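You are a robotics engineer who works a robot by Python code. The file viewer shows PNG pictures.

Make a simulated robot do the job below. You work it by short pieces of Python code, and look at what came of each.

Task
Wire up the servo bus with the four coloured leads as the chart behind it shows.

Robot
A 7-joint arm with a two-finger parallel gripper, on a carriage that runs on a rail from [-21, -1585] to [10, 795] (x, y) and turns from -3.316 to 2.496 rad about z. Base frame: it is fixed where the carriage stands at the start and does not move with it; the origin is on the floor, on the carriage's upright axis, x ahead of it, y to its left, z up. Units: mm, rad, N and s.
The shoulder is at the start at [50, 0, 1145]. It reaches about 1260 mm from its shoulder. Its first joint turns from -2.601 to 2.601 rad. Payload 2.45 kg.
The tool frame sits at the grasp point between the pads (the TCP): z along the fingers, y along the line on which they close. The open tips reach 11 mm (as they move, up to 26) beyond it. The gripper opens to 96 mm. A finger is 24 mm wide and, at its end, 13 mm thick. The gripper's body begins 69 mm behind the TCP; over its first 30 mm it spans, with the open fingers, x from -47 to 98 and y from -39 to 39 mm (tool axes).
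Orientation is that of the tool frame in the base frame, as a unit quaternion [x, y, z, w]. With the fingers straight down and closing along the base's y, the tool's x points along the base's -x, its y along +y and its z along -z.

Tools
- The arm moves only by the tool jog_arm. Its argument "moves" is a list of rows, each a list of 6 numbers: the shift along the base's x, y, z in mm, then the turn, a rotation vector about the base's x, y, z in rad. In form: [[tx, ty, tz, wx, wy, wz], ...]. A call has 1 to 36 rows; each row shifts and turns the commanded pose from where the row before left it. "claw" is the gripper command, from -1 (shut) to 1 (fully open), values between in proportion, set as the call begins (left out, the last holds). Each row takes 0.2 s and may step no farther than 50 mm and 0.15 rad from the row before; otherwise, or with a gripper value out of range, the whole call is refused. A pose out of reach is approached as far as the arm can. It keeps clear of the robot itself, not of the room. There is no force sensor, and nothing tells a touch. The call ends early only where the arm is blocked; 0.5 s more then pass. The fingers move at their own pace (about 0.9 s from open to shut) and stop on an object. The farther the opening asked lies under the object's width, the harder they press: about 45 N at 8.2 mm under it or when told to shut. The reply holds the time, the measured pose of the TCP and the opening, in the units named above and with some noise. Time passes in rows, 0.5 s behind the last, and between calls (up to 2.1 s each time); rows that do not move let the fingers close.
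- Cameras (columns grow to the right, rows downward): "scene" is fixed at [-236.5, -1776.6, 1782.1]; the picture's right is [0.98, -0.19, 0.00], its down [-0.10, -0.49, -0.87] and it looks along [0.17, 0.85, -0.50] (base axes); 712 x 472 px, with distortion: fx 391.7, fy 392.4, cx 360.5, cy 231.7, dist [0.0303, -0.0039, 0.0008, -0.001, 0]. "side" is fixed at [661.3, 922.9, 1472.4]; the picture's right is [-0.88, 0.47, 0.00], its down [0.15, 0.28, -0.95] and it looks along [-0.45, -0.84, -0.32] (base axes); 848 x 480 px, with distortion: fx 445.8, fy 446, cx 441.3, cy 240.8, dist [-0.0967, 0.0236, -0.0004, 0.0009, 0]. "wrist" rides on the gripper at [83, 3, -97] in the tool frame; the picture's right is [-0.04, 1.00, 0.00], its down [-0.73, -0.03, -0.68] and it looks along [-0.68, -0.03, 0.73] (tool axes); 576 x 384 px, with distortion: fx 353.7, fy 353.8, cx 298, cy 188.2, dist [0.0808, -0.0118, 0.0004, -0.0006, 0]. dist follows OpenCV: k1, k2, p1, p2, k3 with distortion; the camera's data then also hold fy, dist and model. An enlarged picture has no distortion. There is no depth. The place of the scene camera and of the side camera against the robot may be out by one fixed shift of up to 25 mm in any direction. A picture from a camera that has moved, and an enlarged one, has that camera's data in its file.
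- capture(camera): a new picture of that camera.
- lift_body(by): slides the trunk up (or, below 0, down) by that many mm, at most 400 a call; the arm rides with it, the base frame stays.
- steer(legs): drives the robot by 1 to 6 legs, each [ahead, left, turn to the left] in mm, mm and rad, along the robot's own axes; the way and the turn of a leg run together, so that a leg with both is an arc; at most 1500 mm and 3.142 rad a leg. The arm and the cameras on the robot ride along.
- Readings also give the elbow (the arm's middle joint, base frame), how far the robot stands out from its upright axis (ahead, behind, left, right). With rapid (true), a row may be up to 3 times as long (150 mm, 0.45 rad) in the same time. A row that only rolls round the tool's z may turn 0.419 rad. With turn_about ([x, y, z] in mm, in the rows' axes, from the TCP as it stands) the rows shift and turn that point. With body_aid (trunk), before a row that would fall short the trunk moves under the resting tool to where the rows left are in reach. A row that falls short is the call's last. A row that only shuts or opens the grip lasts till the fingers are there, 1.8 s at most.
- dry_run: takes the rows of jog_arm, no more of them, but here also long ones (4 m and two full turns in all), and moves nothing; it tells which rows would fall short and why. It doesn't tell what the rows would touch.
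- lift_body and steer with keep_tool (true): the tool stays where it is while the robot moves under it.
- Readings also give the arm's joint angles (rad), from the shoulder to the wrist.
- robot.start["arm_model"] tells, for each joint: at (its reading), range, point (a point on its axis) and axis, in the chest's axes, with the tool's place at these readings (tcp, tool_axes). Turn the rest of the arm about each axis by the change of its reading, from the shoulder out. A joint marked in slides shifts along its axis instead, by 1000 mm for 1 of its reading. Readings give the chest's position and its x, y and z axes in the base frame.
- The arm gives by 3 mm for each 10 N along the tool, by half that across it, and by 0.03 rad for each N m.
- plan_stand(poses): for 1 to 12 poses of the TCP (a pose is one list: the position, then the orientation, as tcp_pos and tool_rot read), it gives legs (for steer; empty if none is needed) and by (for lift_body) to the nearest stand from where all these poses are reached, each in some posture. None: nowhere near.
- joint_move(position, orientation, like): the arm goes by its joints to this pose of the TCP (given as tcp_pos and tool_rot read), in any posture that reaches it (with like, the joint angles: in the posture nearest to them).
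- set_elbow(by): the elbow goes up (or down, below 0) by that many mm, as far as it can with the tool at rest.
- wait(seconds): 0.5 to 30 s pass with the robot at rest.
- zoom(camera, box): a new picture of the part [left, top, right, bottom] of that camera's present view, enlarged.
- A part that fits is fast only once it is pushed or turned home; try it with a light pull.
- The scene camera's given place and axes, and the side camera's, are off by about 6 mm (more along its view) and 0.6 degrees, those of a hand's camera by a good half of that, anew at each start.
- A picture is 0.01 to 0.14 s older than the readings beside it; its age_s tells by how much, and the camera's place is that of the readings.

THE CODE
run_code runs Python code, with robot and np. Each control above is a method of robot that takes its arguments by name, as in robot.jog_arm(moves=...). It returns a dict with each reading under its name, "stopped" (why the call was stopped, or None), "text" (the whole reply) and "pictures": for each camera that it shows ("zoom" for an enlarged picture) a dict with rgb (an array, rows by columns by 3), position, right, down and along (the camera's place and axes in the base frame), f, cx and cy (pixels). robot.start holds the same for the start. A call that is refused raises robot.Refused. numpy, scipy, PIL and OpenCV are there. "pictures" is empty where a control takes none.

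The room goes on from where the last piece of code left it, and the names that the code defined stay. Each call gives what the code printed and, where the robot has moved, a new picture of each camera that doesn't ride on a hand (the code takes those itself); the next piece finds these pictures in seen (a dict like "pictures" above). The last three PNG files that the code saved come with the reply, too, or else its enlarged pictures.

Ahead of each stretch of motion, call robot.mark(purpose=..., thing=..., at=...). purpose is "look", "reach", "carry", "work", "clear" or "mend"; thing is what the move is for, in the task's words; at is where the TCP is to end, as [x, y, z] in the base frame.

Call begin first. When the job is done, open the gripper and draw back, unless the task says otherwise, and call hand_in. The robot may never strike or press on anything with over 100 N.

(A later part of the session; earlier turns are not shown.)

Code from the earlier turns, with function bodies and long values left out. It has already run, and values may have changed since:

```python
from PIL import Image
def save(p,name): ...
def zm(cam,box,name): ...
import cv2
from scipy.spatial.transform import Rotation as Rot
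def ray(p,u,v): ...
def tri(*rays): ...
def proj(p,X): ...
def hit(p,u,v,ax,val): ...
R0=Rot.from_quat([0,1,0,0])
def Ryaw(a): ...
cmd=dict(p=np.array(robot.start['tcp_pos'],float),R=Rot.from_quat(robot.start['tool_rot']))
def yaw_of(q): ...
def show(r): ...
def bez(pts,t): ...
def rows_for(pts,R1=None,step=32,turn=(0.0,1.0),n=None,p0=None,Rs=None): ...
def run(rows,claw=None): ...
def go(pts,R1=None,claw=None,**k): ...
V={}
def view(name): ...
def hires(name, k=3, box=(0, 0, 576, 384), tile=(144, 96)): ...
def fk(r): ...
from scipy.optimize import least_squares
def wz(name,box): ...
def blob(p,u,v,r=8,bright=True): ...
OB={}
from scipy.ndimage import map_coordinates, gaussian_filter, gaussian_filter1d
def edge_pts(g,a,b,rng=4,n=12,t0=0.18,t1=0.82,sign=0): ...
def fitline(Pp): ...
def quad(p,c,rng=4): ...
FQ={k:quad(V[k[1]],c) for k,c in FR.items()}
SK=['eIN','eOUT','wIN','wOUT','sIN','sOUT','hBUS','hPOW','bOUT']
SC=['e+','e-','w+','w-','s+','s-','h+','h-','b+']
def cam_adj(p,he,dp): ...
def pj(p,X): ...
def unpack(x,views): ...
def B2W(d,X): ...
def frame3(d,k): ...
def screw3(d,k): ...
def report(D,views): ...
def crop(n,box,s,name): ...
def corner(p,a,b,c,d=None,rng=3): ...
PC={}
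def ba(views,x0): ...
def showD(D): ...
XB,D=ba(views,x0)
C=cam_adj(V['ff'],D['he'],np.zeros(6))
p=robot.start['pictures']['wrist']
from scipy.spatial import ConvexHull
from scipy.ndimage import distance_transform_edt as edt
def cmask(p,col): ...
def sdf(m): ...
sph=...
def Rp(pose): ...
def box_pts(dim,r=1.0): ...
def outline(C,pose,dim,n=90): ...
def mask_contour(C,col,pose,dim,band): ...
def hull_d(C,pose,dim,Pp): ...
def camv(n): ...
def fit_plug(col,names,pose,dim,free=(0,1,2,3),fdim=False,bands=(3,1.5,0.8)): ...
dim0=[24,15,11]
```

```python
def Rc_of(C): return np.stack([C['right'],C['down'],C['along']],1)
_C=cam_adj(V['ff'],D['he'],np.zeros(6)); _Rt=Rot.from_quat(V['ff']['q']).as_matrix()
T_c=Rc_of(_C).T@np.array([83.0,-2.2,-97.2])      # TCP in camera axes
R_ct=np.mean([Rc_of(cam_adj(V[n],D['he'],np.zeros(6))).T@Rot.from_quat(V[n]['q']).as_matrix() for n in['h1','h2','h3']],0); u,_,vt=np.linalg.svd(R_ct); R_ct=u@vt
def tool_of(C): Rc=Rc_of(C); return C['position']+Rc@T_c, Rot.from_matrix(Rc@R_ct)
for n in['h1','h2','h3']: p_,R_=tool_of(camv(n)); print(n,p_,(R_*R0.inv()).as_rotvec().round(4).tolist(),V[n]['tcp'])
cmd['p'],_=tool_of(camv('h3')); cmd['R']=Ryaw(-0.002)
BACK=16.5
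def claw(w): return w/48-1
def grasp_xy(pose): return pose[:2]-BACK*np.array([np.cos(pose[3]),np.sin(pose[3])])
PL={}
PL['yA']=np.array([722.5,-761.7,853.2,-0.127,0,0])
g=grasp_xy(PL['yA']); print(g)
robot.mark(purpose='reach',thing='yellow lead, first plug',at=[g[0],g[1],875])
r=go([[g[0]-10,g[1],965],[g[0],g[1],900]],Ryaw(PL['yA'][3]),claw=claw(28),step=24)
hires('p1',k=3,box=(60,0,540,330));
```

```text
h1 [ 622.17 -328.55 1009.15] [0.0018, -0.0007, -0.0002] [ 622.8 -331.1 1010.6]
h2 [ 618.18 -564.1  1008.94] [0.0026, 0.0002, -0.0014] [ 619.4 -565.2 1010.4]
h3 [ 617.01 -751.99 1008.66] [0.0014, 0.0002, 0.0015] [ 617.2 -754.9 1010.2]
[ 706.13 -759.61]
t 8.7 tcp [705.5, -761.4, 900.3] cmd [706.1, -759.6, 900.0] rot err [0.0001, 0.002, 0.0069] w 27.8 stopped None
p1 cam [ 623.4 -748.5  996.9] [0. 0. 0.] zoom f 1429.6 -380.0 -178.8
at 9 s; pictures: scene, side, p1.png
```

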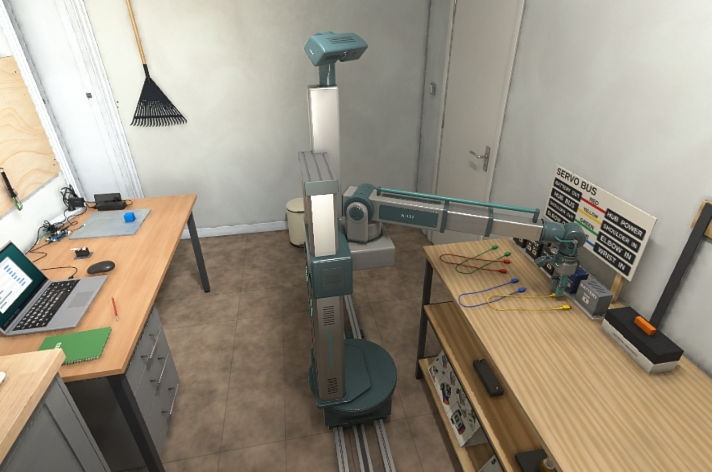

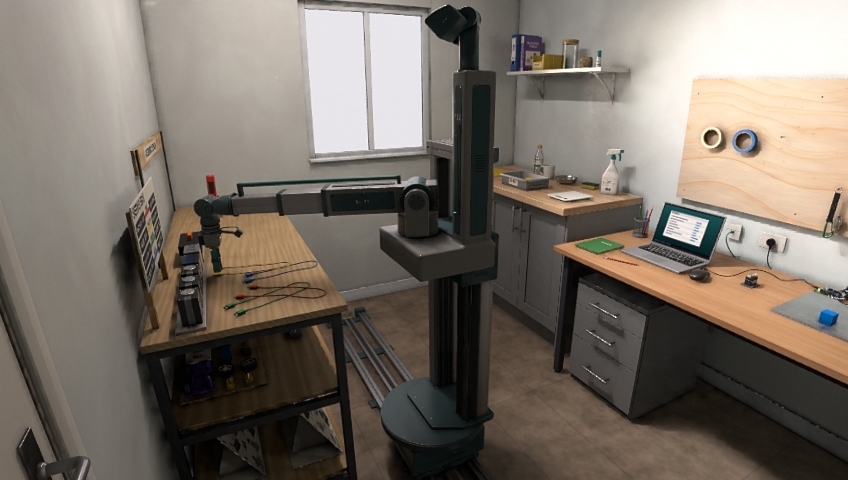

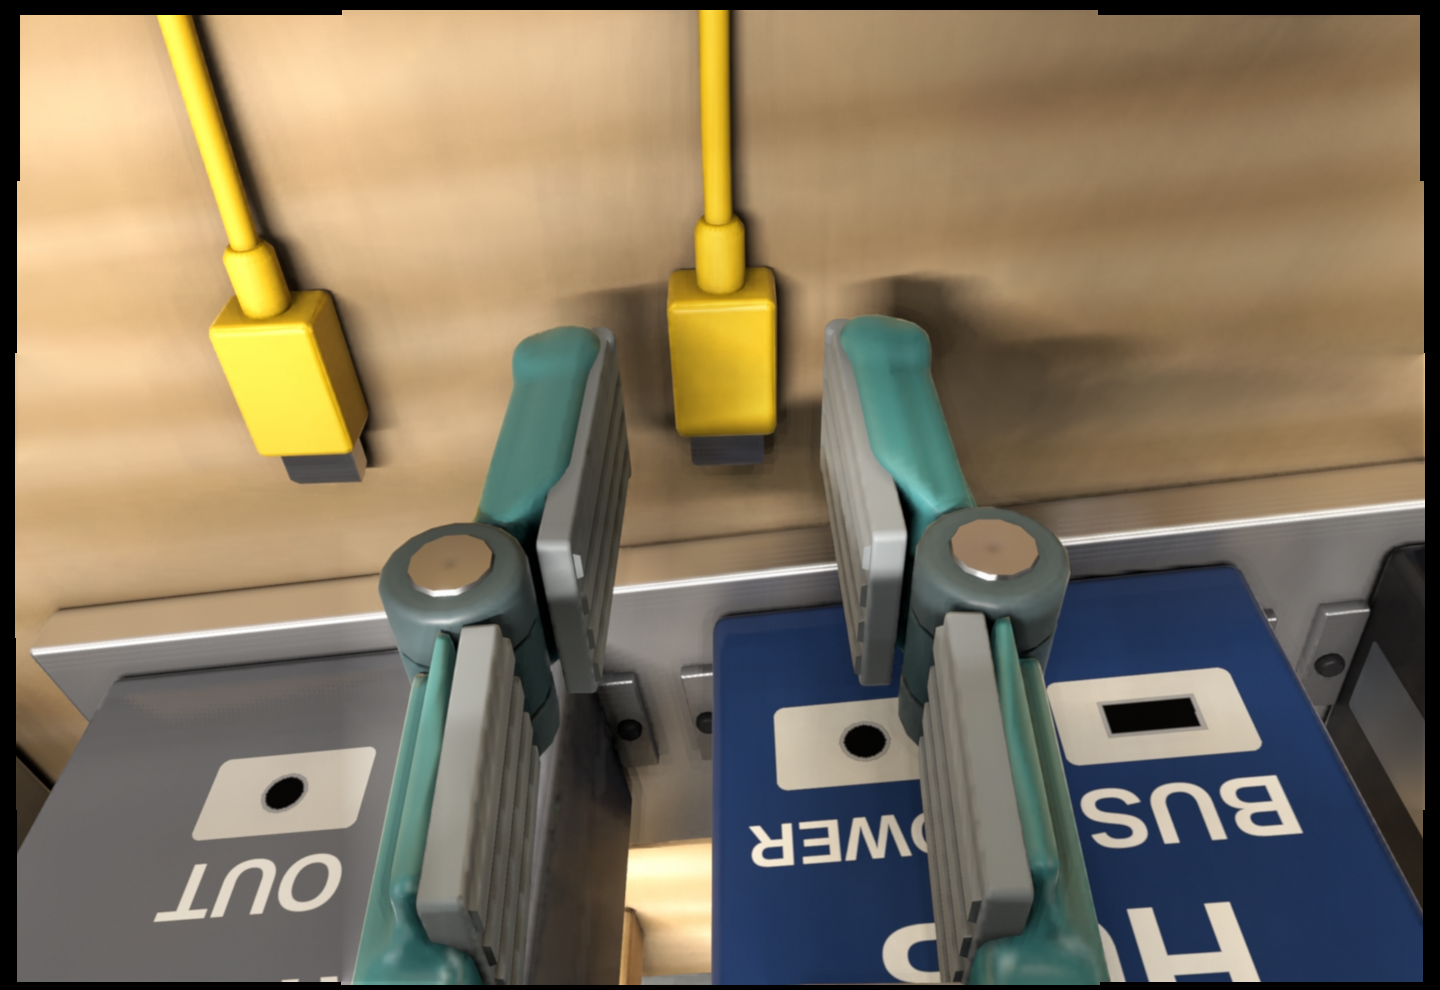

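```python
FQ[('bOUT','p1')]=quad(V['p1'],[(223,760),(379,745),(355,826),(188,842)])
FQ[('hBUS','p1')]=quad(V['p1'],[(1044,682),(1225,666),(1265,749),(1068,766)])
PC[('hPOW','p1',0)]=corner(V['p1'],(777,790),(773,708),(850,701)); PC[('hPOW','p1',3)]=corner(V['p1'],(910,779),(777,791),(773,708))
views=['h1','h2','h3','p1']; XB,D=ba(views,np.r_[XB,np.zeros(6)]); showD(D)
C=camv('p1'); pt,Rt=tool_of(C); print('tool',pt,(Rt*R0.inv()).as_rotvec().round(4).tolist())
for nm,a,b in [('near tip',(614,331),(825,322)),('far tip',(631,474),(821,465)),('far base',(597,693),(862,683)),('near base',(572,549),(874,535))]:
    o1,d1=ray(C,*a); o2,d2=ray(C,*b); dy=Rt.apply([0,27.8,0])
    X,e=tri((o1+dy/2,d1),(o2-dy/2,d2)); print(nm,Rt.inv().apply(X-pt),e)
PL['yA'],dm=fit_plug('y',['h2','z3a','p1'],PL['yA'],dim0,fdim=True)
PL['yB'],dm=fit_plug('y',['z3b','p1'],[716,-830,853.2,-0.1,0,0],dim0,fdim=True,bands=(5,3,1.5,.8))
def overlay(C,sets,name,box=None,s=2):
    im=C['rgb']; box=box or (0,0,im.shape[1],im.shape[0]); im=cv2.resize(im[box[1]:box[3],box[0]:box[2]],None,fx=s,fy=s,interpolation=cv2.INTER_CUBIC)
    for X,col in sets:
        uv=((pj(C,X)-box[:2]+0.5)*s-0.5); cv2.polylines(im,[(uv*16).astype(np.int32)],True,col,1,cv2.LINE_AA,4)
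    Image.fromarray(im).save(name)
def rect(pose,x0,x1,w,z): return np.array([[x0,-w/2,z],[x1,-w/2,z],[x1,w/2,z],[x0,w/2,z]])@Rp(pose).T+pose[:3]
S_=[]
for k in['yA','yB']: S_+=[(rect(PL[k],-24,0,16,5.5),(255,0,0)),(rect(PL[k],0,9,12,2.5),(0,255,0)),(rect(PL[k],0,9,12,-2.5),(0,255,255))]
overlay(C,S_,'o.png',(180,230,830,520),2)
```

```text
rms 0.6257007230073468 max 5.201414027402279
he [-0.0041, -0.002, -0.0004]
xf 763.2148
psi -0.0141
zs 891.6447
zt 944.5125
d0 6.1
d1 48.3238
hw 12.2111
hw2 14.3137
hh 8.2444
ys {'eIN': -383.9, 'eOUT': -422.0, 'wIN': -489.12, 'wOUT': -527.22, 'sIN': -594.41, 'sOUT': -632.51, 'hBUS': -702.43, 'hPOW': -746.58, 'bOUT': -844.01}
yc {'e+': -368.91, 'e-': -437.07, 'w+': -474.17, 'w-': -542.33, 's+': -579.45, 's-': -647.48, 'h+': -683.36, 'h-': -765.74, 'b+': -802.39}
dp {'h1': [0.0083, -0.1278, 0.0688, 0.0007, -0.0001, 0.0002], 'h2': [0.1386, 0.0133, 0.2703, 0.0002, -0.0012, 0.0003], 'h3': [-0.3908, -0.5026, -0.0423, -0.0011, -0.0004, -0.0002], 'p1': [0.2136, 0.728, -0.3018, 0.0, 0.0015, -0.0004]}
eIN [ 766.53 -383.92  891.64]
eOUT [ 766.   -422.02  891.64]
wIN [ 765.05 -489.13  891.64]
wOUT [ 764.52 -527.22  891.64]
sIN [ 763.57 -594.41  891.64]
sOUT [ 763.04 -632.5   891.64]
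hBUS [ 762.06 -702.42  891.64]
hPOW [ 761.44 -746.56  891.64]
bOUT [ 760.07 -843.99  891.64]
tool [ 705.74 -760.38  899.45] [0.0001, -0.0004, -0.1223]
near tip [10.94 -0.16 26.46] [0.10903161222781463, 0.109031612227557]
far tip [-12.34  -0.07  25.86] [0.2327956609230917, 0.2327956609226735]
far base [ -2.16   0.36 -24.52] [0.1851995499518501, 0.18519954995165172]
near base [ 18.16   0.39 -24.32] [0.24822238517923864, 0.2482223851793039]
y pose [722.14, -762.39, 853.78] [-0.1257, 0.0, 0.0] dim [23.1, 15.96, 12.16] med 0.068 555
y pose [716.04, -830.72, 852.5] [-0.1196, 0.0, 0.0] dim [23.57, 15.45, 11.98] med 0.072 432
at 9 s; pictures: o.png
```

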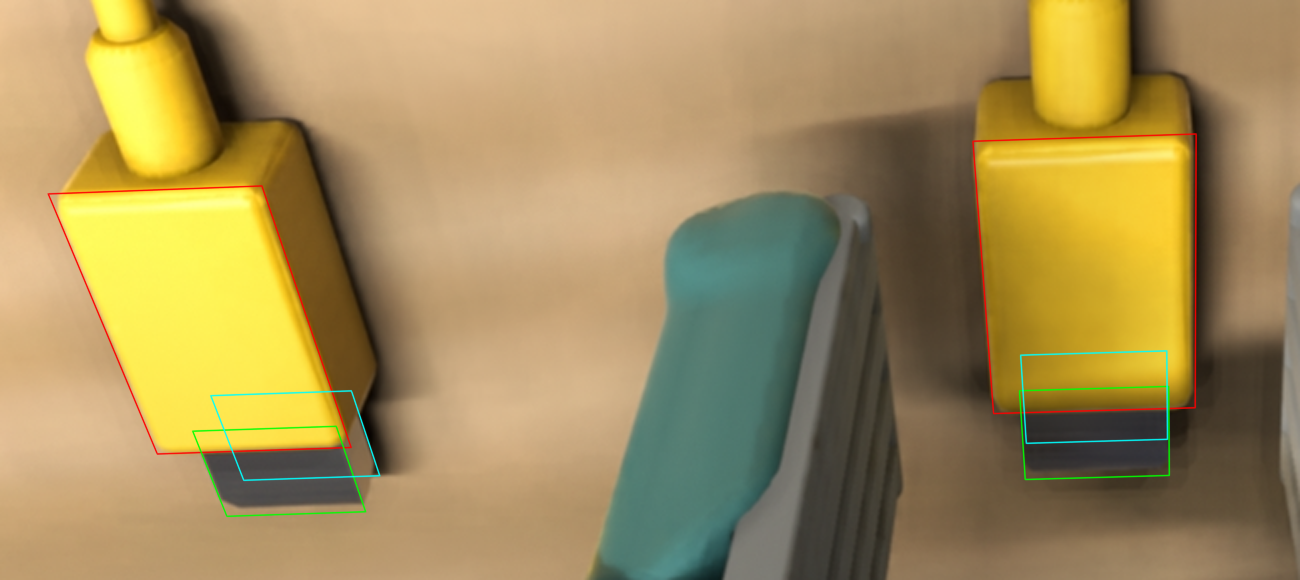

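```python
ZG=874.9
g=grasp_xy(np.array([722.4,-762.2,853.3,-0.126]))
d=np.r_[g,ZG]-pt; print(d)
robot.mark(purpose='reach',thing='yellow lead, first plug',at=[g[0],g[1],ZG])
r=go([cmd['p']+d],n=3)
r=run([[0]*6],claw=-1)
hires('q1',k=3,box=(60,0,540,330));
```

```text
[  0.29   0.25 -24.55]
t 9.6 tcp [707.3, -759.7, 875.8] cmd [706.4, -759.4, 875.5] rot err [0.0001, 0.002, 0.0069] w 27.8 stopped None
t 10.6 tcp [707.3, -759.6, 875.9] cmd [706.4, -759.4, 875.5] rot err [0.0001, 0.002, 0.0069] w 15.8 stopped None
q1 cam [ 625.1 -746.1  973.4] [0. 0. 0.] zoom f 1429.6 -380.0 -178.8
at 11 s; pictures: scene, side, q1.png
```

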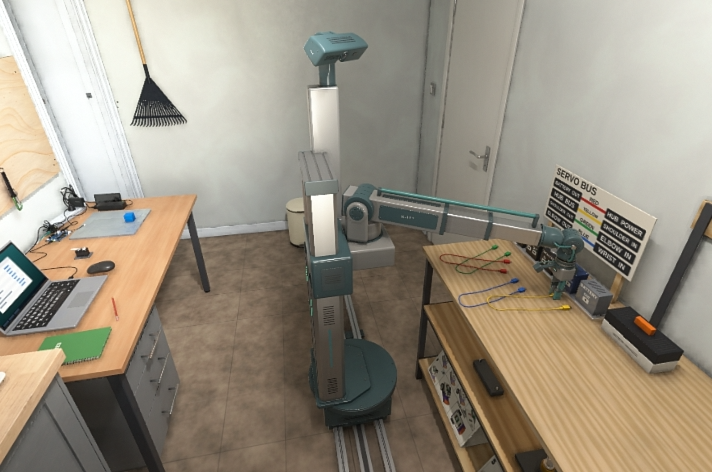

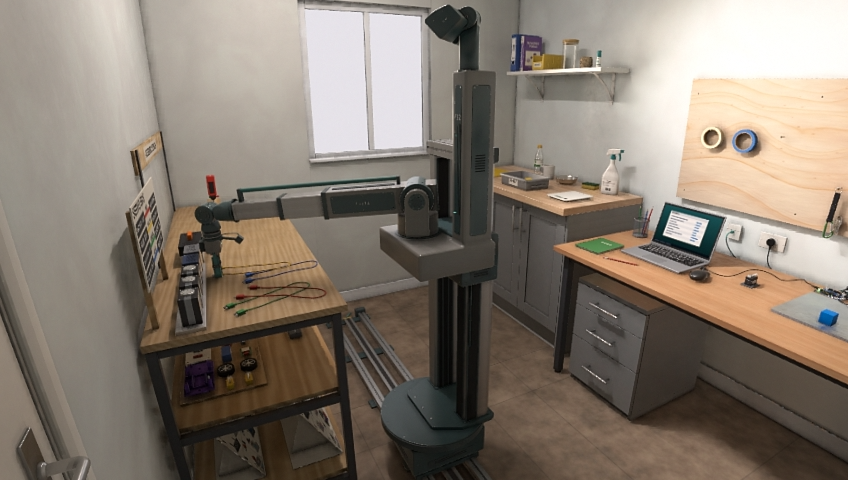

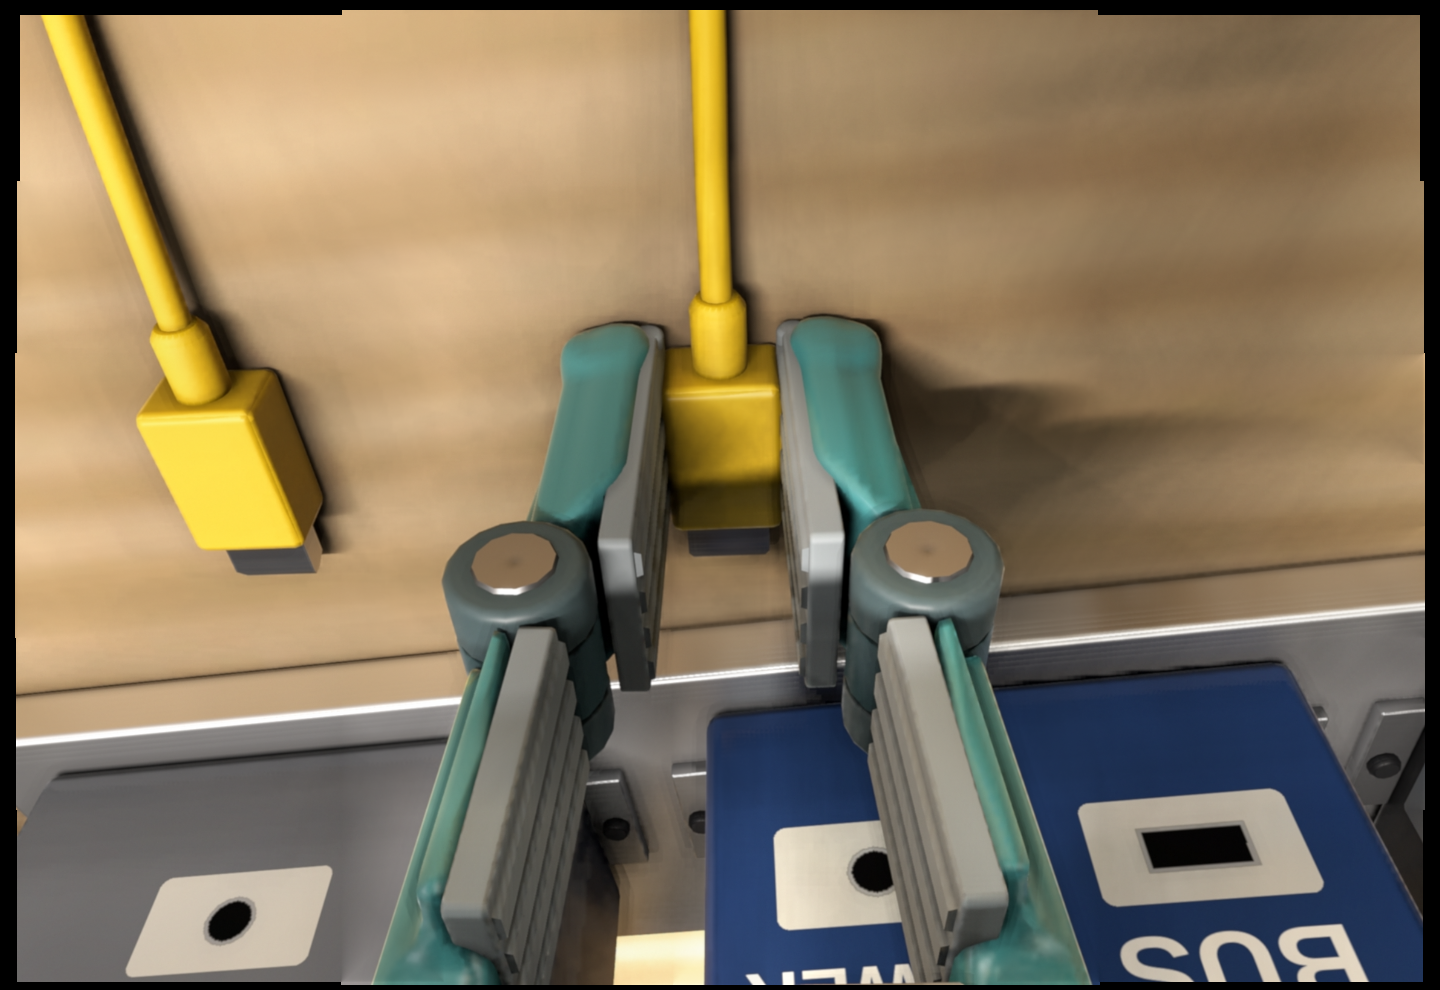

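```python
def frame_edges(C,k,rng,sp=1.2):
    F3=frame3(D,k); im=C['rgb'].astype(np.float32); g=im.min(2); H,W=g.shape; out=[]
    for i in range(4):
        A,B=F3[i],F3[(i+1)%4]; Ln=np.linalg.norm(B-A)
        for t in np.arange(2.2,Ln-2.19,sp)/Ln:
            X=A+(B-A)*t; c,c2=pj(C,np.array([X,X+(B-A)*0.01])); d=(c2-c)/np.linalg.norm(c2-c); nr=np.array([-d[1],d[0]])
            if not(rng+22<c[0]<W-rng-22 and rng+18<c[1]<H-rng-10): continue
            s=np.arange(-rng-5,rng+5.01,0.25); xy=[c[1]+s*nr[1],c[0]+s*nr[0]]
            pr=map_coordinates(g,xy,order=1); gr=gaussian_filter1d(pr,3,order=1,mode='nearest'); gr[:20]=0; gr[-20:]=0
            R_=map_coordinates(im[...,0],xy,order=1); B_=map_coordinates(im[...,2],xy,order=1)
            cream=np.roll((R_-B_>7)&(R_-B_<0.27*R_)&(R_>70),-14); gr=gr*cream
            j=np.argmax(gr)
            if gr[j]<1.2 or gr[j-1]==0 or gr[j+1]==0: continue
            dl=0.5*(gr[j-1]-gr[j+1])/(gr[j-1]-2*gr[j]+gr[j+1]); out.append(np.r_[X,c+nr*(s[j]+dl*.25),nr,SK.index(k)])
    return out
def locate(n,rngs=(16,7,3),skip=(),verbose=True):
    dp=np.zeros(6)
    for rng in rngs:
        C=cam_adj(V[n],D['he'],dp)
        E=np.array([e for k in SK if k not in skip and (frame3(D,k).mean(0)-C['position'])@C['along']>30 for e in frame_edges(C,k,rng)])
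        def res(x):
            Cx=cam_adj(V[n],D['he'],x); e=((pj(Cx,E[:,:3])-E[:,3:5])*E[:,5:7]).sum(1)
            sc=0.5*max(1,rng/4); e=np.sign(e)*np.sqrt(np.log1p((e/sc)**2))
            return np.r_[e,x[:3]/0.9,x[3:]/0.0015]
        s=least_squares(res,dp,x_scale=[1,1,1,.003,.003,.003]); dp=s.x
    D['dp'][n]=dp; C=camv(n); e=((pj(C,E[:,:3])-E[:,3:5])*E[:,5:7]).sum(1); V[n]['E']=E[np.abs(e)<1.2]
    pt,Rt=tool_of(C)
    if verbose: print(n,'dp',dp[:3].round(2).tolist(),dp[3:].round(4).tolist(),'med px',np.median(np.abs(e)).round(2),{SK[int(i)]:int(((E[:,7]==i)&(np.abs(e)<1)).sum()) for i in np.unique(E[:,7])},'\n  tool',pt.round(2).tolist(),(Rt*R0.inv()).as_rotvec().round(4).tolist(),'tool-cmd',(pt-V[n]['cmd']).round(2).tolist())
    return C,pt,Rt
print(D['dp']['p1']); dsave=D['dp']['p1'].copy(); locate('p1'); 
C,pt,Rt=locate('q1')
pose,dm=fit_plug('y',['q1'],np.r_[PL['yA'][:2],853.3,PL['yA'][3:]],[23.6,15.7,11.8],free=(0,1,3),bands=(2,1,.6))
print('plug front in tool',Rt.inv().apply(pose[:3]-pt))
fit_plug('y',['q1','p1','z3b'],PL['yB'],[23.6,15.7,11.8],free=(0,1,2,3),fdim=True)
DIM=[23.6,15.6,11.8]
for nm,col,ns,p0 in [('gA','g',['h1','h2'],[670,-396,853,0.4,0,0]),('rA','r',['h1','h2'],[662,-521,853,-0.29,0,0]),('gB','g',['h1','h2'],[697,-459,853,0.4,0,0])]:
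    PL[nm],_=fit_plug(col,ns,p0,DIM)
for nm,a,b in [('bA',((440,108),(487,94)),((1125,85),(1183,73))),('bB',((222,95),(268,79)),((910,70),(966,55)))]:
    X=[tri(ray(camv('h2'),*a[i]),ray(camv('h3'),*b[i]))[0] for i in(0,1)]; m=(X[0]+X[1])/2; yw=np.arctan2(-(X[1]-X[0])[0],(X[1]-X[0])[1]); PL[nm]=np.r_[m[:2],853.3,yw,0,0]; print(nm,X,PL[nm])
X=[hit(camv('h2'),*uv,2,859) for uv in[(662,46),(708,60)]]; print('rB',X)
```

```text
[ 0.21  0.73 -0.3   0.    0.   -0.  ]
p1 dp [0.32, 0.69, -0.17] [0.0001, 0.0025, -0.0002] med px 0.09 {'hBUS': 64, 'hPOW': 45, 'bOUT': 64} 
  tool [705.75, -760.4, 899.5] [0.0001, 0.0006, -0.1222] tool-cmd [-0.38, -0.79, -0.5]
q1 dp [-0.37, -1.05, -0.11] [-0.0004, 0.0035, -0.0013] med px 0.09 {'hBUS': 64, 'hPOW': 36, 'bOUT': 64} 
  tool [706.61, -759.62, 875.92] [0.0006, 0.0022, -0.1214] tool-cmd [0.19, -0.26, 0.46]
y pose [722.52, -761.86, 853.3] [-0.1154, 0.0, 0.0] dim [23.6, 15.7, 11.8] med 0.138 211
plug front in tool [-16.11  -0.3   22.58]
y pose [715.71, -830.53, 852.98] [-0.1184, 0.0, 0.0] dim [23.55, 15.44, 11.93] med 0.073 683
g pose [670.34, -395.59, 852.86] [0.4042, 0.0, 0.0] dim [23.6, 15.6, 11.8] med 0.136 251
r pose [662.78, -520.95, 853.24] [-0.2914, 0.0, 0.0] dim [23.6, 15.6, 11.8] med 0.124 269
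g pose [697.01, -458.39, 853.04] [0.4012, 0.0, 0.0] dim [23.6, 15.6, 11.8] med 0.136 223
bA [array([ 625.3 , -650.82,  857.99]), array([ 622.01, -636.54,  859.12])] [ 623.66 -643.68  853.3     0.23    0.      0.  ]
bB [array([ 619.13, -709.69,  858.07]), array([ 615.57, -695.18,  858.35])] [ 617.35 -702.43  853.3     0.24    0.      0.  ]
rB [array([ 611.39, -587.38,  859.  ]), array([ 615.42, -575.49,  859.  ])]
at 11 s; pictures: none, as the robot has not moved
```

```python
HOLD=np.array([-16.1,-0.3,22.6])
robot.mark(purpose='carry',thing='yellow lead, first plug to SHOULDER IN',at=[746,-594,914])
r=go([[702,-760,965],[622,-690,985],[630,-590,962]],Ryaw(-0.1),step=28)
zm('scene',[440,205,620,325],'s7'); zm('side',[170,205,350,330],'d7'); view('v');
```

```text
t 12.9 tcp [631.1, -592.7, 963.0] cmd [630.0, -590.0, 962.0] rot err [0.0017, -0.0061, 0.004] w 15.8 stopped None
s7 (475, 712, 3) 1556.1 -311.9 105.8
d7 (482, 848, 3) 1652.6 1117.9 137.3
at 13 s; pictures: scene, side, s7.png, d7.png, v.png
```

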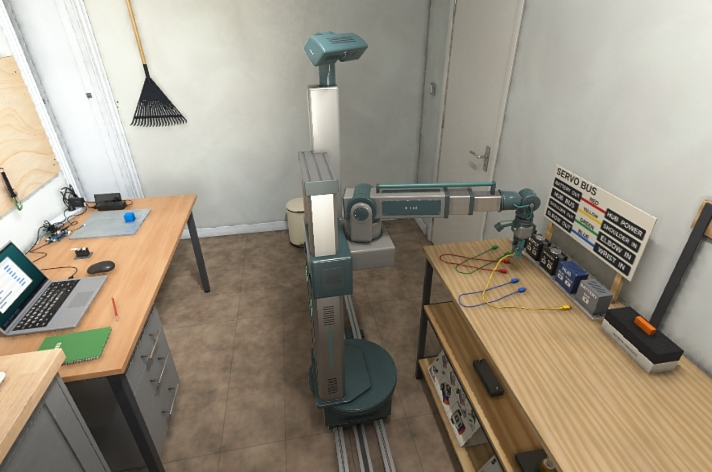

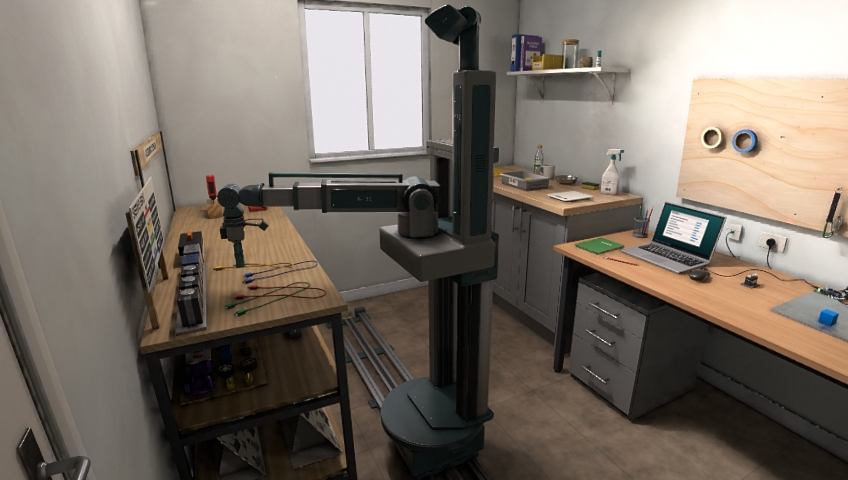

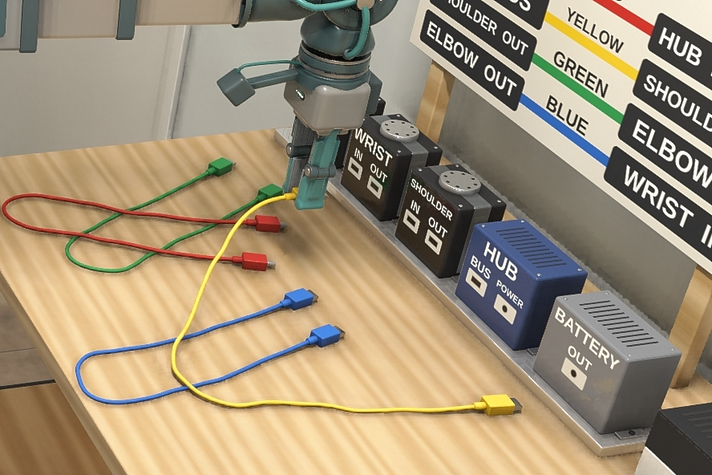

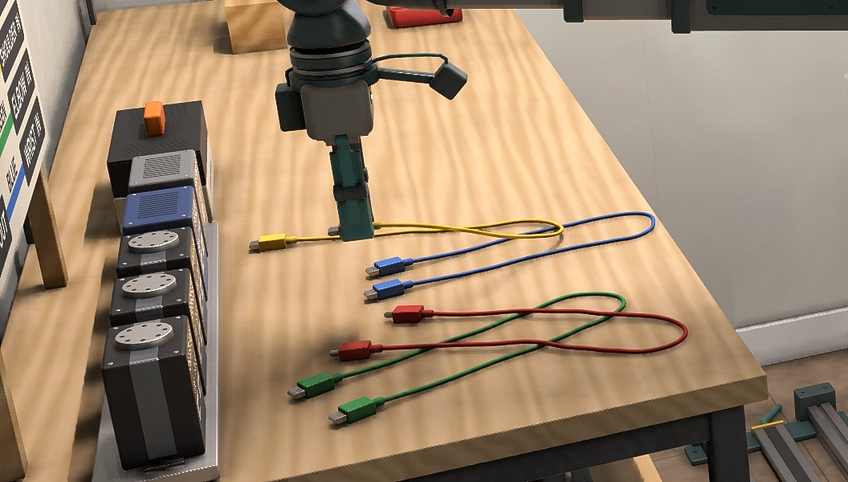

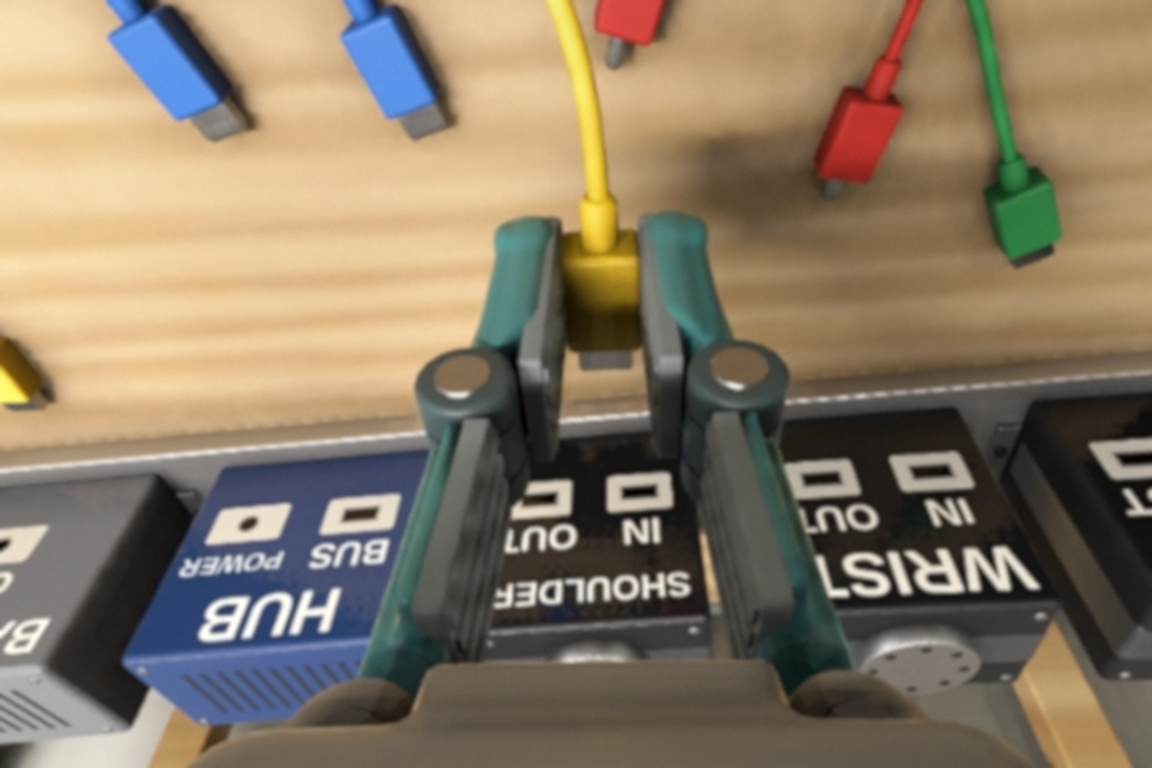

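```python
hires('m1',k=2.5,box=(0,0,576,330)); C,pt,Rt=locate('m1')
for nm,col,ns in [('bA','b',['m1','h3']),('bB','b',['m1','h3']),('rA','r',['m1','h1','h2']),('gB','g',['m1','h1','h2'])]:
    PL[nm],_=fit_plug(col,ns,PL[nm],DIM,bands=(4,2,1,.7))
def sock(k): return frame3(D,k).mean(0)
def axis(): return np.array([np.cos(D['psi']),np.sin(D['psi']),0])
TONG=9.0
def tcp_for(k,gap,hold=None):
    # gap: from the plug body's front face to the module's face
    hold=HOLD if hold is None else hold
    return sock(k)-axis()*gap-Ryaw(D['psi']).apply(hold)
T=tcp_for('sIN',TONG+6); print(T)
r=go([[675,T[1]+4,935],[T[0]-30,T[1],T[2]],T],Ryaw(D['psi']-0.004),step=20,turn=(0.2,0.9))
hires('i1',k=3,box=(60,60,540,330)); C,pt,Rt=locate('i1')
```

```text
m1 cam [ 548.8 -582.1 1058.2] [0. 0. 0.] zoom f 1433.2 -518.3 -177.6
m1 dp [-1.04, 1.17, -0.9] [0.0001, 0.0015, -0.0011] med px 0.07 {'eOUT': 37, 'wIN': 56, 'wOUT': 45, 'sIN': 56, 'sOUT': 40, 'hBUS': 64, 'hPOW': 64, 'bOUT': 39} 
  tool [630.79, -591.15, 960.64] [0.0027, -0.0065, -0.096] tool-cmd [0.79, -1.15, -1.36]
b pose [624.58, -643.99, 852.54] [0.214, 0.0, 0.0] dim [23.6, 15.6, 11.8] med 0.079 146
b pose [617.94, -702.22, 852.9] [0.2382, 0.0, 0.0] dim [23.6, 15.6, 11.8] med 0.133 170
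r pose [662.83, -521.07, 853.16] [-0.2974, 0.0, 0.0] dim [23.6, 15.6, 11.8] med 0.116 411
g pose [697.09, -458.38, 852.95] [0.4041, 0.0, 0.0] dim [23.6, 15.6, 11.8] med 0.13 353
[ 732.48 -593.67  914.24]
t 14.7 tcp [733.1, -596.1, 917.1] cmd [732.5, -593.7, 914.2] rot err [0.002, 0.002, 0.0021] w 15.8 stopped None
i1 cam [ 649.1 -590.2 1013.4] [0. 0. 0.] zoom f 1429.6 -380.0 -178.8
i1 dp [1.15, -1.39, -0.47] [0.0027, 0.0034, 0.0014] med px 0.14 {'wIN': 26, 'wOUT': 56, 'sIN': 17, 'sOUT': 17, 'hBUS': 30} 
  tool [733.05, -595.11, 915.6] [0.0043, 0.0016, -0.0173] tool-cmd [0.57, -1.44, 1.36]
at 15 s; pictures: scene, side, m1.png, i1.png
```

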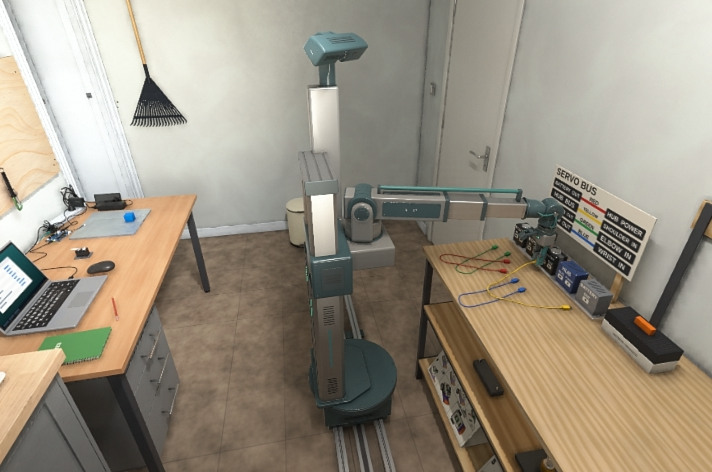

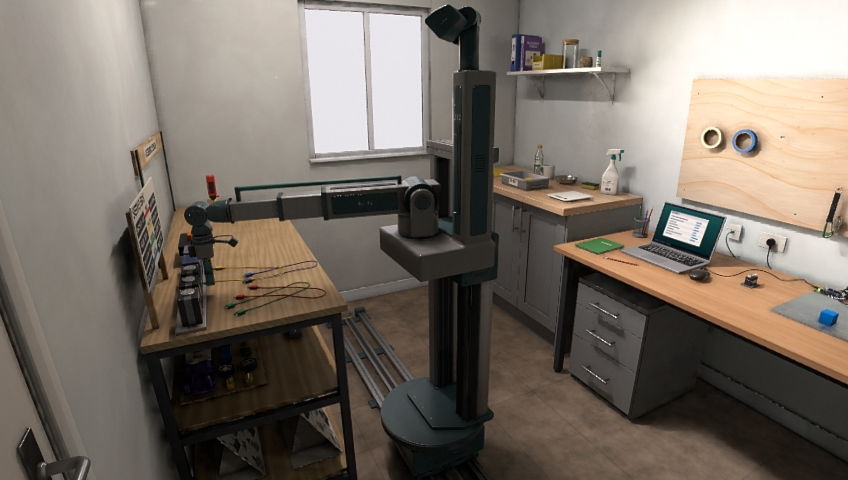

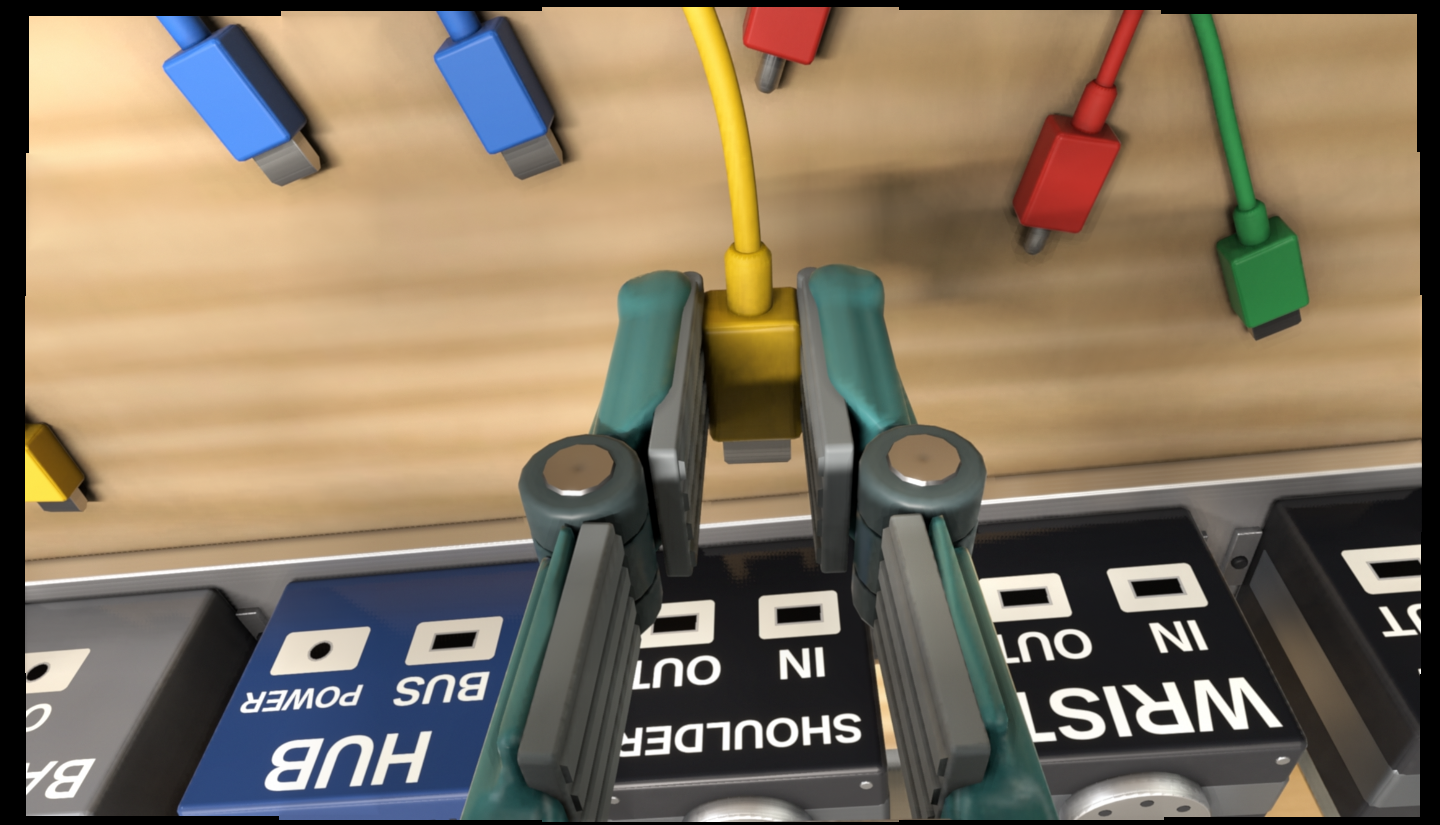

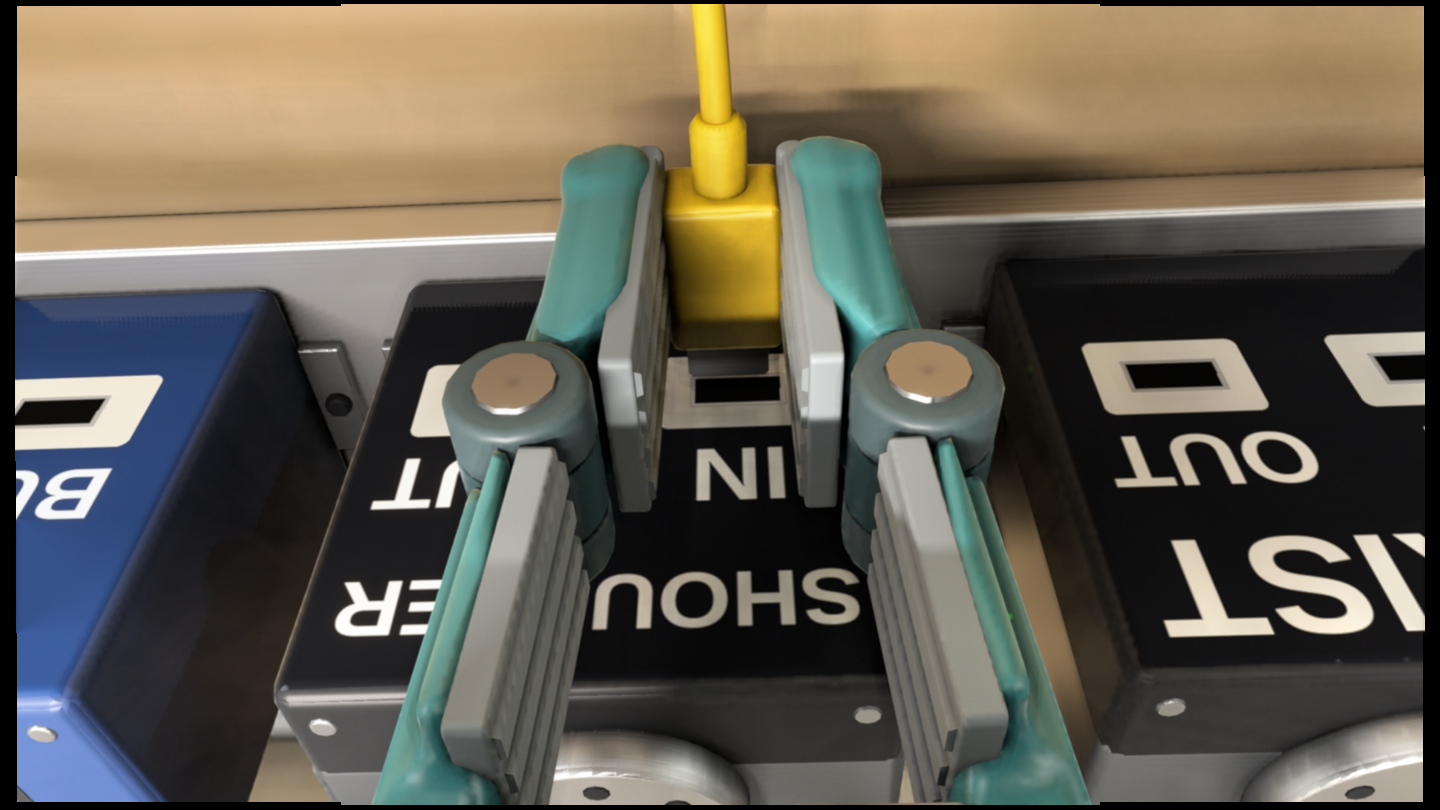

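```python
def add_screws(n):
    C=camv(n); H,W=C['rgb'].shape[:2]; got=[]
    for s_ in SC:
        for fr in 'FR':
            k=s_[0]+fr+s_[1]; X=screw3(D,k); dist=(X[0]-C['position'])@C['along']
            if dist<30: continue
            uv=pj(C,X)[0]; rr=int(round(1.65*C['f']/dist*1.55))
            if not(rr+25<uv[0]<W-rr-25 and rr+15<uv[1]<H-rr-12): continue
            try: b=blob(C,*uv,r=rr)
            except Exception: continue
            if not np.all(np.isfinite(b)): continue
            c=C['rgb'][int(round(b[1])),int(round(b[0]))].astype(float); u0,v0=int(round(b[0])),int(round(b[1]))
            ring=np.array([C['rgb'][int(v0+rr*np.sin(a)),int(u0+rr*np.cos(a))].min() for a in np.linspace(0,6.28,12)],float)
            if np.linalg.norm(b-uv)<0.3*rr and c.min()>np.max(ring)+20 and np.ptp(c)<40: OB.setdefault(k,{})[n]=b; got.append(k)
    return got
def toB(d,X):
    c,s=np.cos(d['psi']),np.sin(d['psi']); a=X[:,0]-d['xf']; b=X[:,1]+620
    return np.stack([c*a+s*b,-s*a+c*b-620,X[:,2]],1)
def ba2(views):
    global D
    EE={}
    for n in views:
        E=V[n]['E']; Xb=toB(D,E[:,:3]); ks=E[:,7].astype(int); ys=np.array([D['ys'][k] for k in SK])[ks]; big=ks>=6
        EE[n]=(ks,big,(Xb[:,1]-ys)/np.where(big,D['hw2'],D['hw']),(Xb[:,2]-D['zs'])/D['hh'],E[:,3:5],E[:,5:7])
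    def pts(d,n):
        ks,big,a,b,uv,nr=EE[n]; ys=np.array([d['ys'][k] for k in SK])[ks]
        return B2W(d,np.stack([0*a,ys+a*np.where(big,d['hw2'],d['hw']),d['zs']+b*d['hh']],1))
    def res(x):
        d=unpack(x,views); r=[]
        for n in views:
            C=cam_adj(V[n],d['he'],d['dp'][n]); r.append(((pj(C,pts(d,n))-EE[n][4])*EE[n][5]).sum(1)/0.5)
            r+= [(pj(C,screw3(d,k))[0]-o[n])/0.7 for k,o in OB.items() if n in o]
            r+= [d['dp'][n][:3]/0.8,d['dp'][n][3:]/0.0015]
        r.append(d['he']/0.006); return np.concatenate(r)
    x=np.r_[D['he'],[D[k] for k in['xf','psi','zs','zt','d0','d1','hw','hw2','hh']],[D['ys'][k] for k in SK],[D['yc'][k] for k in SC],np.concatenate([D['dp'][n] for n in views])]
    s=least_squares(res,x,loss='soft_l1',x_scale='jac'); print('rms',np.sqrt(np.mean(s.fun**2)),'max',np.abs(s.fun).max())
    d=unpack(s.x,views)
    for n in views: V[n]['E'][:,:3]=pts(d,n)
    D=d
views=['h1','h2','h3','p1','q1','m1','i1']
for n in views:
    locate(n,verbose=False); print(n,add_screws(n))
ba2(views); showD(D)
def recal():
    global T_c,R_ct
    C=cam_adj(V['ff'],D['he'],np.zeros(6))
    R_ct=np.mean([Rc_of(cam_adj(V[n],D['he'],np.zeros(6))).T@Rot.from_quat(V[n]['q']).as_matrix() for n in views],0); u,_,vt=np.linalg.svd(R_ct); R_ct=u@vt
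recal()
for n in views: p_,R_=tool_of(camv(n)); print(n,p_,(R_*R0.inv()).as_rotvec().round(4).tolist(),'read',V[n]['tcp']-p_,'cmd',V[n]['cmd']-p_)
for nm,col,ns in [('yB','y',['q1','p1','z3b']),('yA','y',['h2','z3a','p1']),('rA','r',['m1','h1','h2']),('gB','g',['m1','h1','h2']),('bA','b',['m1','h3']),('bB','b',['m1','h3'])]:
    PL[nm],_=fit_plug(col,ns,PL[nm],DIM)
```

```text
code12:13: RuntimeWarning: divide by zero encountered in divide
  m=np.clip((w-bg)/(pk-bg)*2-0.5,0,1)*(np.hypot(xx,yy)<=r-1)
code12:13: RuntimeWarning: invalid value encountered in divide
  m=np.clip((w-bg)/(pk-bg)*2-0.5,0,1)*(np.hypot(xx,yy)<=r-1)
h1 ['eF+', 'eR+', 'eF-', 'eR-', 'wF-', 'wR-', 'sR+']
h2 ['eF+', 'eR+', 'wF+', 'wR+', 'wF-', 'wR-', 'sF+', 'sR+', 'sF-', 'sR-', 'hF+', 'hR+', 'hF-']
h3 ['wR-', 'sF-', 'sR-', 'hF+', 'hR+', 'hF-', 'hR-']
p1 []
q1 []
m1 ['wF+', 'sF+', 'sF-']
i1 ['wF-', 'sF+', 'sF-']
rms 0.3279788633316846 max 2.308749986652856
he [-0.0026, -0.0012, -0.0019]
xf 762.6135
psi -0.0116
zs 892.3307
zt 944.9697
d0 6.2295
d1 48.2386
hw 12.1457
hw2 14.2634
hh 8.2101
ys {'eIN': -383.91, 'eOUT': -421.86, 'wIN': -488.87, 'wOUT': -526.86, 'sIN': -593.8, 'sOUT': -631.79, 'hBUS': -701.77, 'hPOW': -745.8, 'bOUT': -842.96}
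yc {'e+': -369.03, 'e-': -436.88, 'w+': -473.93, 'w-': -541.88, 's+': -578.85, 's-': -646.78, 'h+': -682.81, 'h-': -764.88, 'b+': -801.48}
dp {'h1': [-0.0777, -0.3505, -0.1249, -0.0001, -0.0009, -0.0005], 'h2': [0.1335, 0.4665, 0.1317, -0.0005, -0.003, -0.0001], 'h3': [-0.1999, -0.462, -0.0253, -0.0003, -0.0025, 0.0011], 'p1': [0.4752, 1.1975, 0.2367, 0.0001, 0.0012, 0.0002], 'q1': [-0.1678, -0.5398, 0.4558, -0.0003, 0.0029, -0.0009], 'm1': [-1.3135, 1.3271, -0.6189, -0.0001, -0.0002, -0.0008], 'i1': [0.8378, -0.8569, -0.1159, 0.0022, 0.0021, 0.0014]}
eIN [ 765.35 -383.93  892.33]
eOUT [ 764.91 -421.87  892.33]
wIN [ 764.13 -488.88  892.33]
wOUT [ 763.69 -526.86  892.33]
sIN [ 762.92 -593.81  892.33]
sOUT [ 762.48 -631.79  892.33]
hBUS [ 761.67 -701.76  892.33]
hPOW [ 761.16 -745.79  892.33]
bOUT [ 760.03 -842.94  892.33]
h1 [ 622.31 -328.85 1009.04] [0.0007, -0.0008, -0.0002] read [ 0.49 -2.25  1.56] cmd [-2.31 -1.15  0.96]
h2 [ 618.35 -563.96 1009.03] [0.0015, -0.0012, -0.0014] read [ 1.05 -1.24  1.37] cmd [ 1.05 -1.24  1.37]
h3 [ 617.14 -752.2  1009.18] [0.0011, -0.0013, 0.0026] read [ 0.06 -2.7   1.02] cmd [  2.26 187.     1.22]
p1 [ 705.91 -759.73  899.89] [0.0003, 0.0018, -0.121] read [-0.41 -1.67  0.41] cmd [0.22 0.12 0.11]
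q1 [ 706.75 -758.95  876.41] [0.0007, 0.0041, -0.1202] read [ 0.55 -0.65 -0.51] cmd [-0.33 -0.41 -0.96]
m1 [ 630.56 -590.87  960.95] [0.0027, -0.0058, -0.095] read [ 0.54 -1.83  2.05] cmd [-0.56  0.87  1.05]
i1 [ 732.73 -594.52  915.94] [0.0038, 0.0028, -0.0166] read [ 0.37 -1.58  1.16] cmd [-0.25  0.85 -1.7 ]
y pose [715.87, -829.69, 853.71] [-0.1183, 0.0, 0.0] dim [23.6, 15.6, 11.8] med 0.089 677
y pose [722.79, -761.86, 853.75] [-0.1266, 0.0, 0.0] dim [23.6, 15.6, 11.8] med 0.173 578
r pose [662.4, -520.91, 853.85] [-0.2964, 0.0, 0.0] dim [23.6, 15.6, 11.8] med 0.135 417
g pose [696.43, -458.29, 853.63] [0.4051, 0.0, 0.0] dim [23.6, 15.6, 11.8] med 0.128 353
b pose [624.47, -643.73, 852.93] [0.2165, 0.0, 0.0] dim [23.6, 15.6, 11.8] med 0.082 149
b pose [617.95, -701.95, 853.34] [0.2398, 0.0, 0.0] dim [23.6, 15.6, 11.8] med 0.111 171
at 15 s; pictures: none, as the robot has not moved
```

```python
ZP=853.7
F0=Rot.from_matrix(np.diag([-1,1,-1.]))   # plug axes in tool axes when square
def hold_from(n,col,pose):
    C=camv(n); pt,Rt=tool_of(C)
    pose,_=fit_plug(col,[n],np.r_[pose[:2],ZP,pose[3],0,0],DIM,free=(0,1,3),bands=(2.5,1,.6))
    h=Rt.inv().apply(pose[:3]-pt); Rh=Rt.inv()*Rot.from_matrix(Rp(pose)); print('hold',h,(Rh*F0.inv()).as_rotvec().round(4).tolist()); return h,Rh
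def plug_now(n,h,Rh):
    pt,Rt=tool_of(camv(n)); return np.r_[pt+Rt.apply(h),(Rt*Rh).as_euler('ZYX')]
def offs(pose,k):
    tip=pose[:3]+Rp(pose)[:,0]*TONG; Rb=Rot.from_rotvec([0,0,D['psi']])
    return Rb.inv().apply(tip-sock(k)),Rb.inv().apply(pose[:3]-sock(k))
def check(n,col,k,h,Rh):
    pose=plug_now(n,h,Rh); print('pred',pose[:3],pose[3:].round(4).tolist(),'tip, front rel. socket',*offs(pose,k))
    p2,_=fit_plug(col,[n],pose,DIM,free=(0,1,3),bands=(1.5,.8,.6)); print('fit tip, front',*offs(p2,k))
    C=camv(n); c=pj(C,p2[:3])[0].astype(int)
    S_=[(rect(p2,-23.6,0,15.6,5.9),(255,0,0)),(rect(p2,0,TONG,12,2.5),(0,255,0)),(frame3(D,k),(255,0,255))]
    overlay(C,S_,'o.png',(c[0]-130,max(0,c[1]-190),c[0]+130,c[1]+110),3); return pose,p2
HOLD,RH=hold_from('q1','y',PL['yA'])
check('i1','y','sIN',HOLD,RH)
wz('iz',[255,140,351,204]); Image.open('iz.png').resize((1152,768),Image.BICUBIC).save('iz.png')
zm('scene',[480,240,600,320],'s8');
```

```text
y pose [722.73, -761.12, 853.7] [-0.117, 0.0, 0.0] dim [23.6, 15.6, 11.8] med 0.152 221
hold [-16.21  -0.25  22.64] [0.0005, -0.0041, -0.0032]
pred [ 748.87 -594.96  893.25] [-0.0134, -0.0014, 0.0032] tip, front rel. socket [-5.03 -1.33  0.93] [-14.03  -1.31   0.92]
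y pose [748.7, -595.01, 893.25] [-0.0119, -0.0014, 0.0032] dim [23.6, 15.6, 11.8] med 0.133 188
fit tip, front [-5.2  -1.37  0.93] [-14.2   -1.37   0.92]
s8 (475, 712, 3) 2334.1 -706.1 -48.4
at 15 s; pictures: o.png, iz.png, s8.png
```

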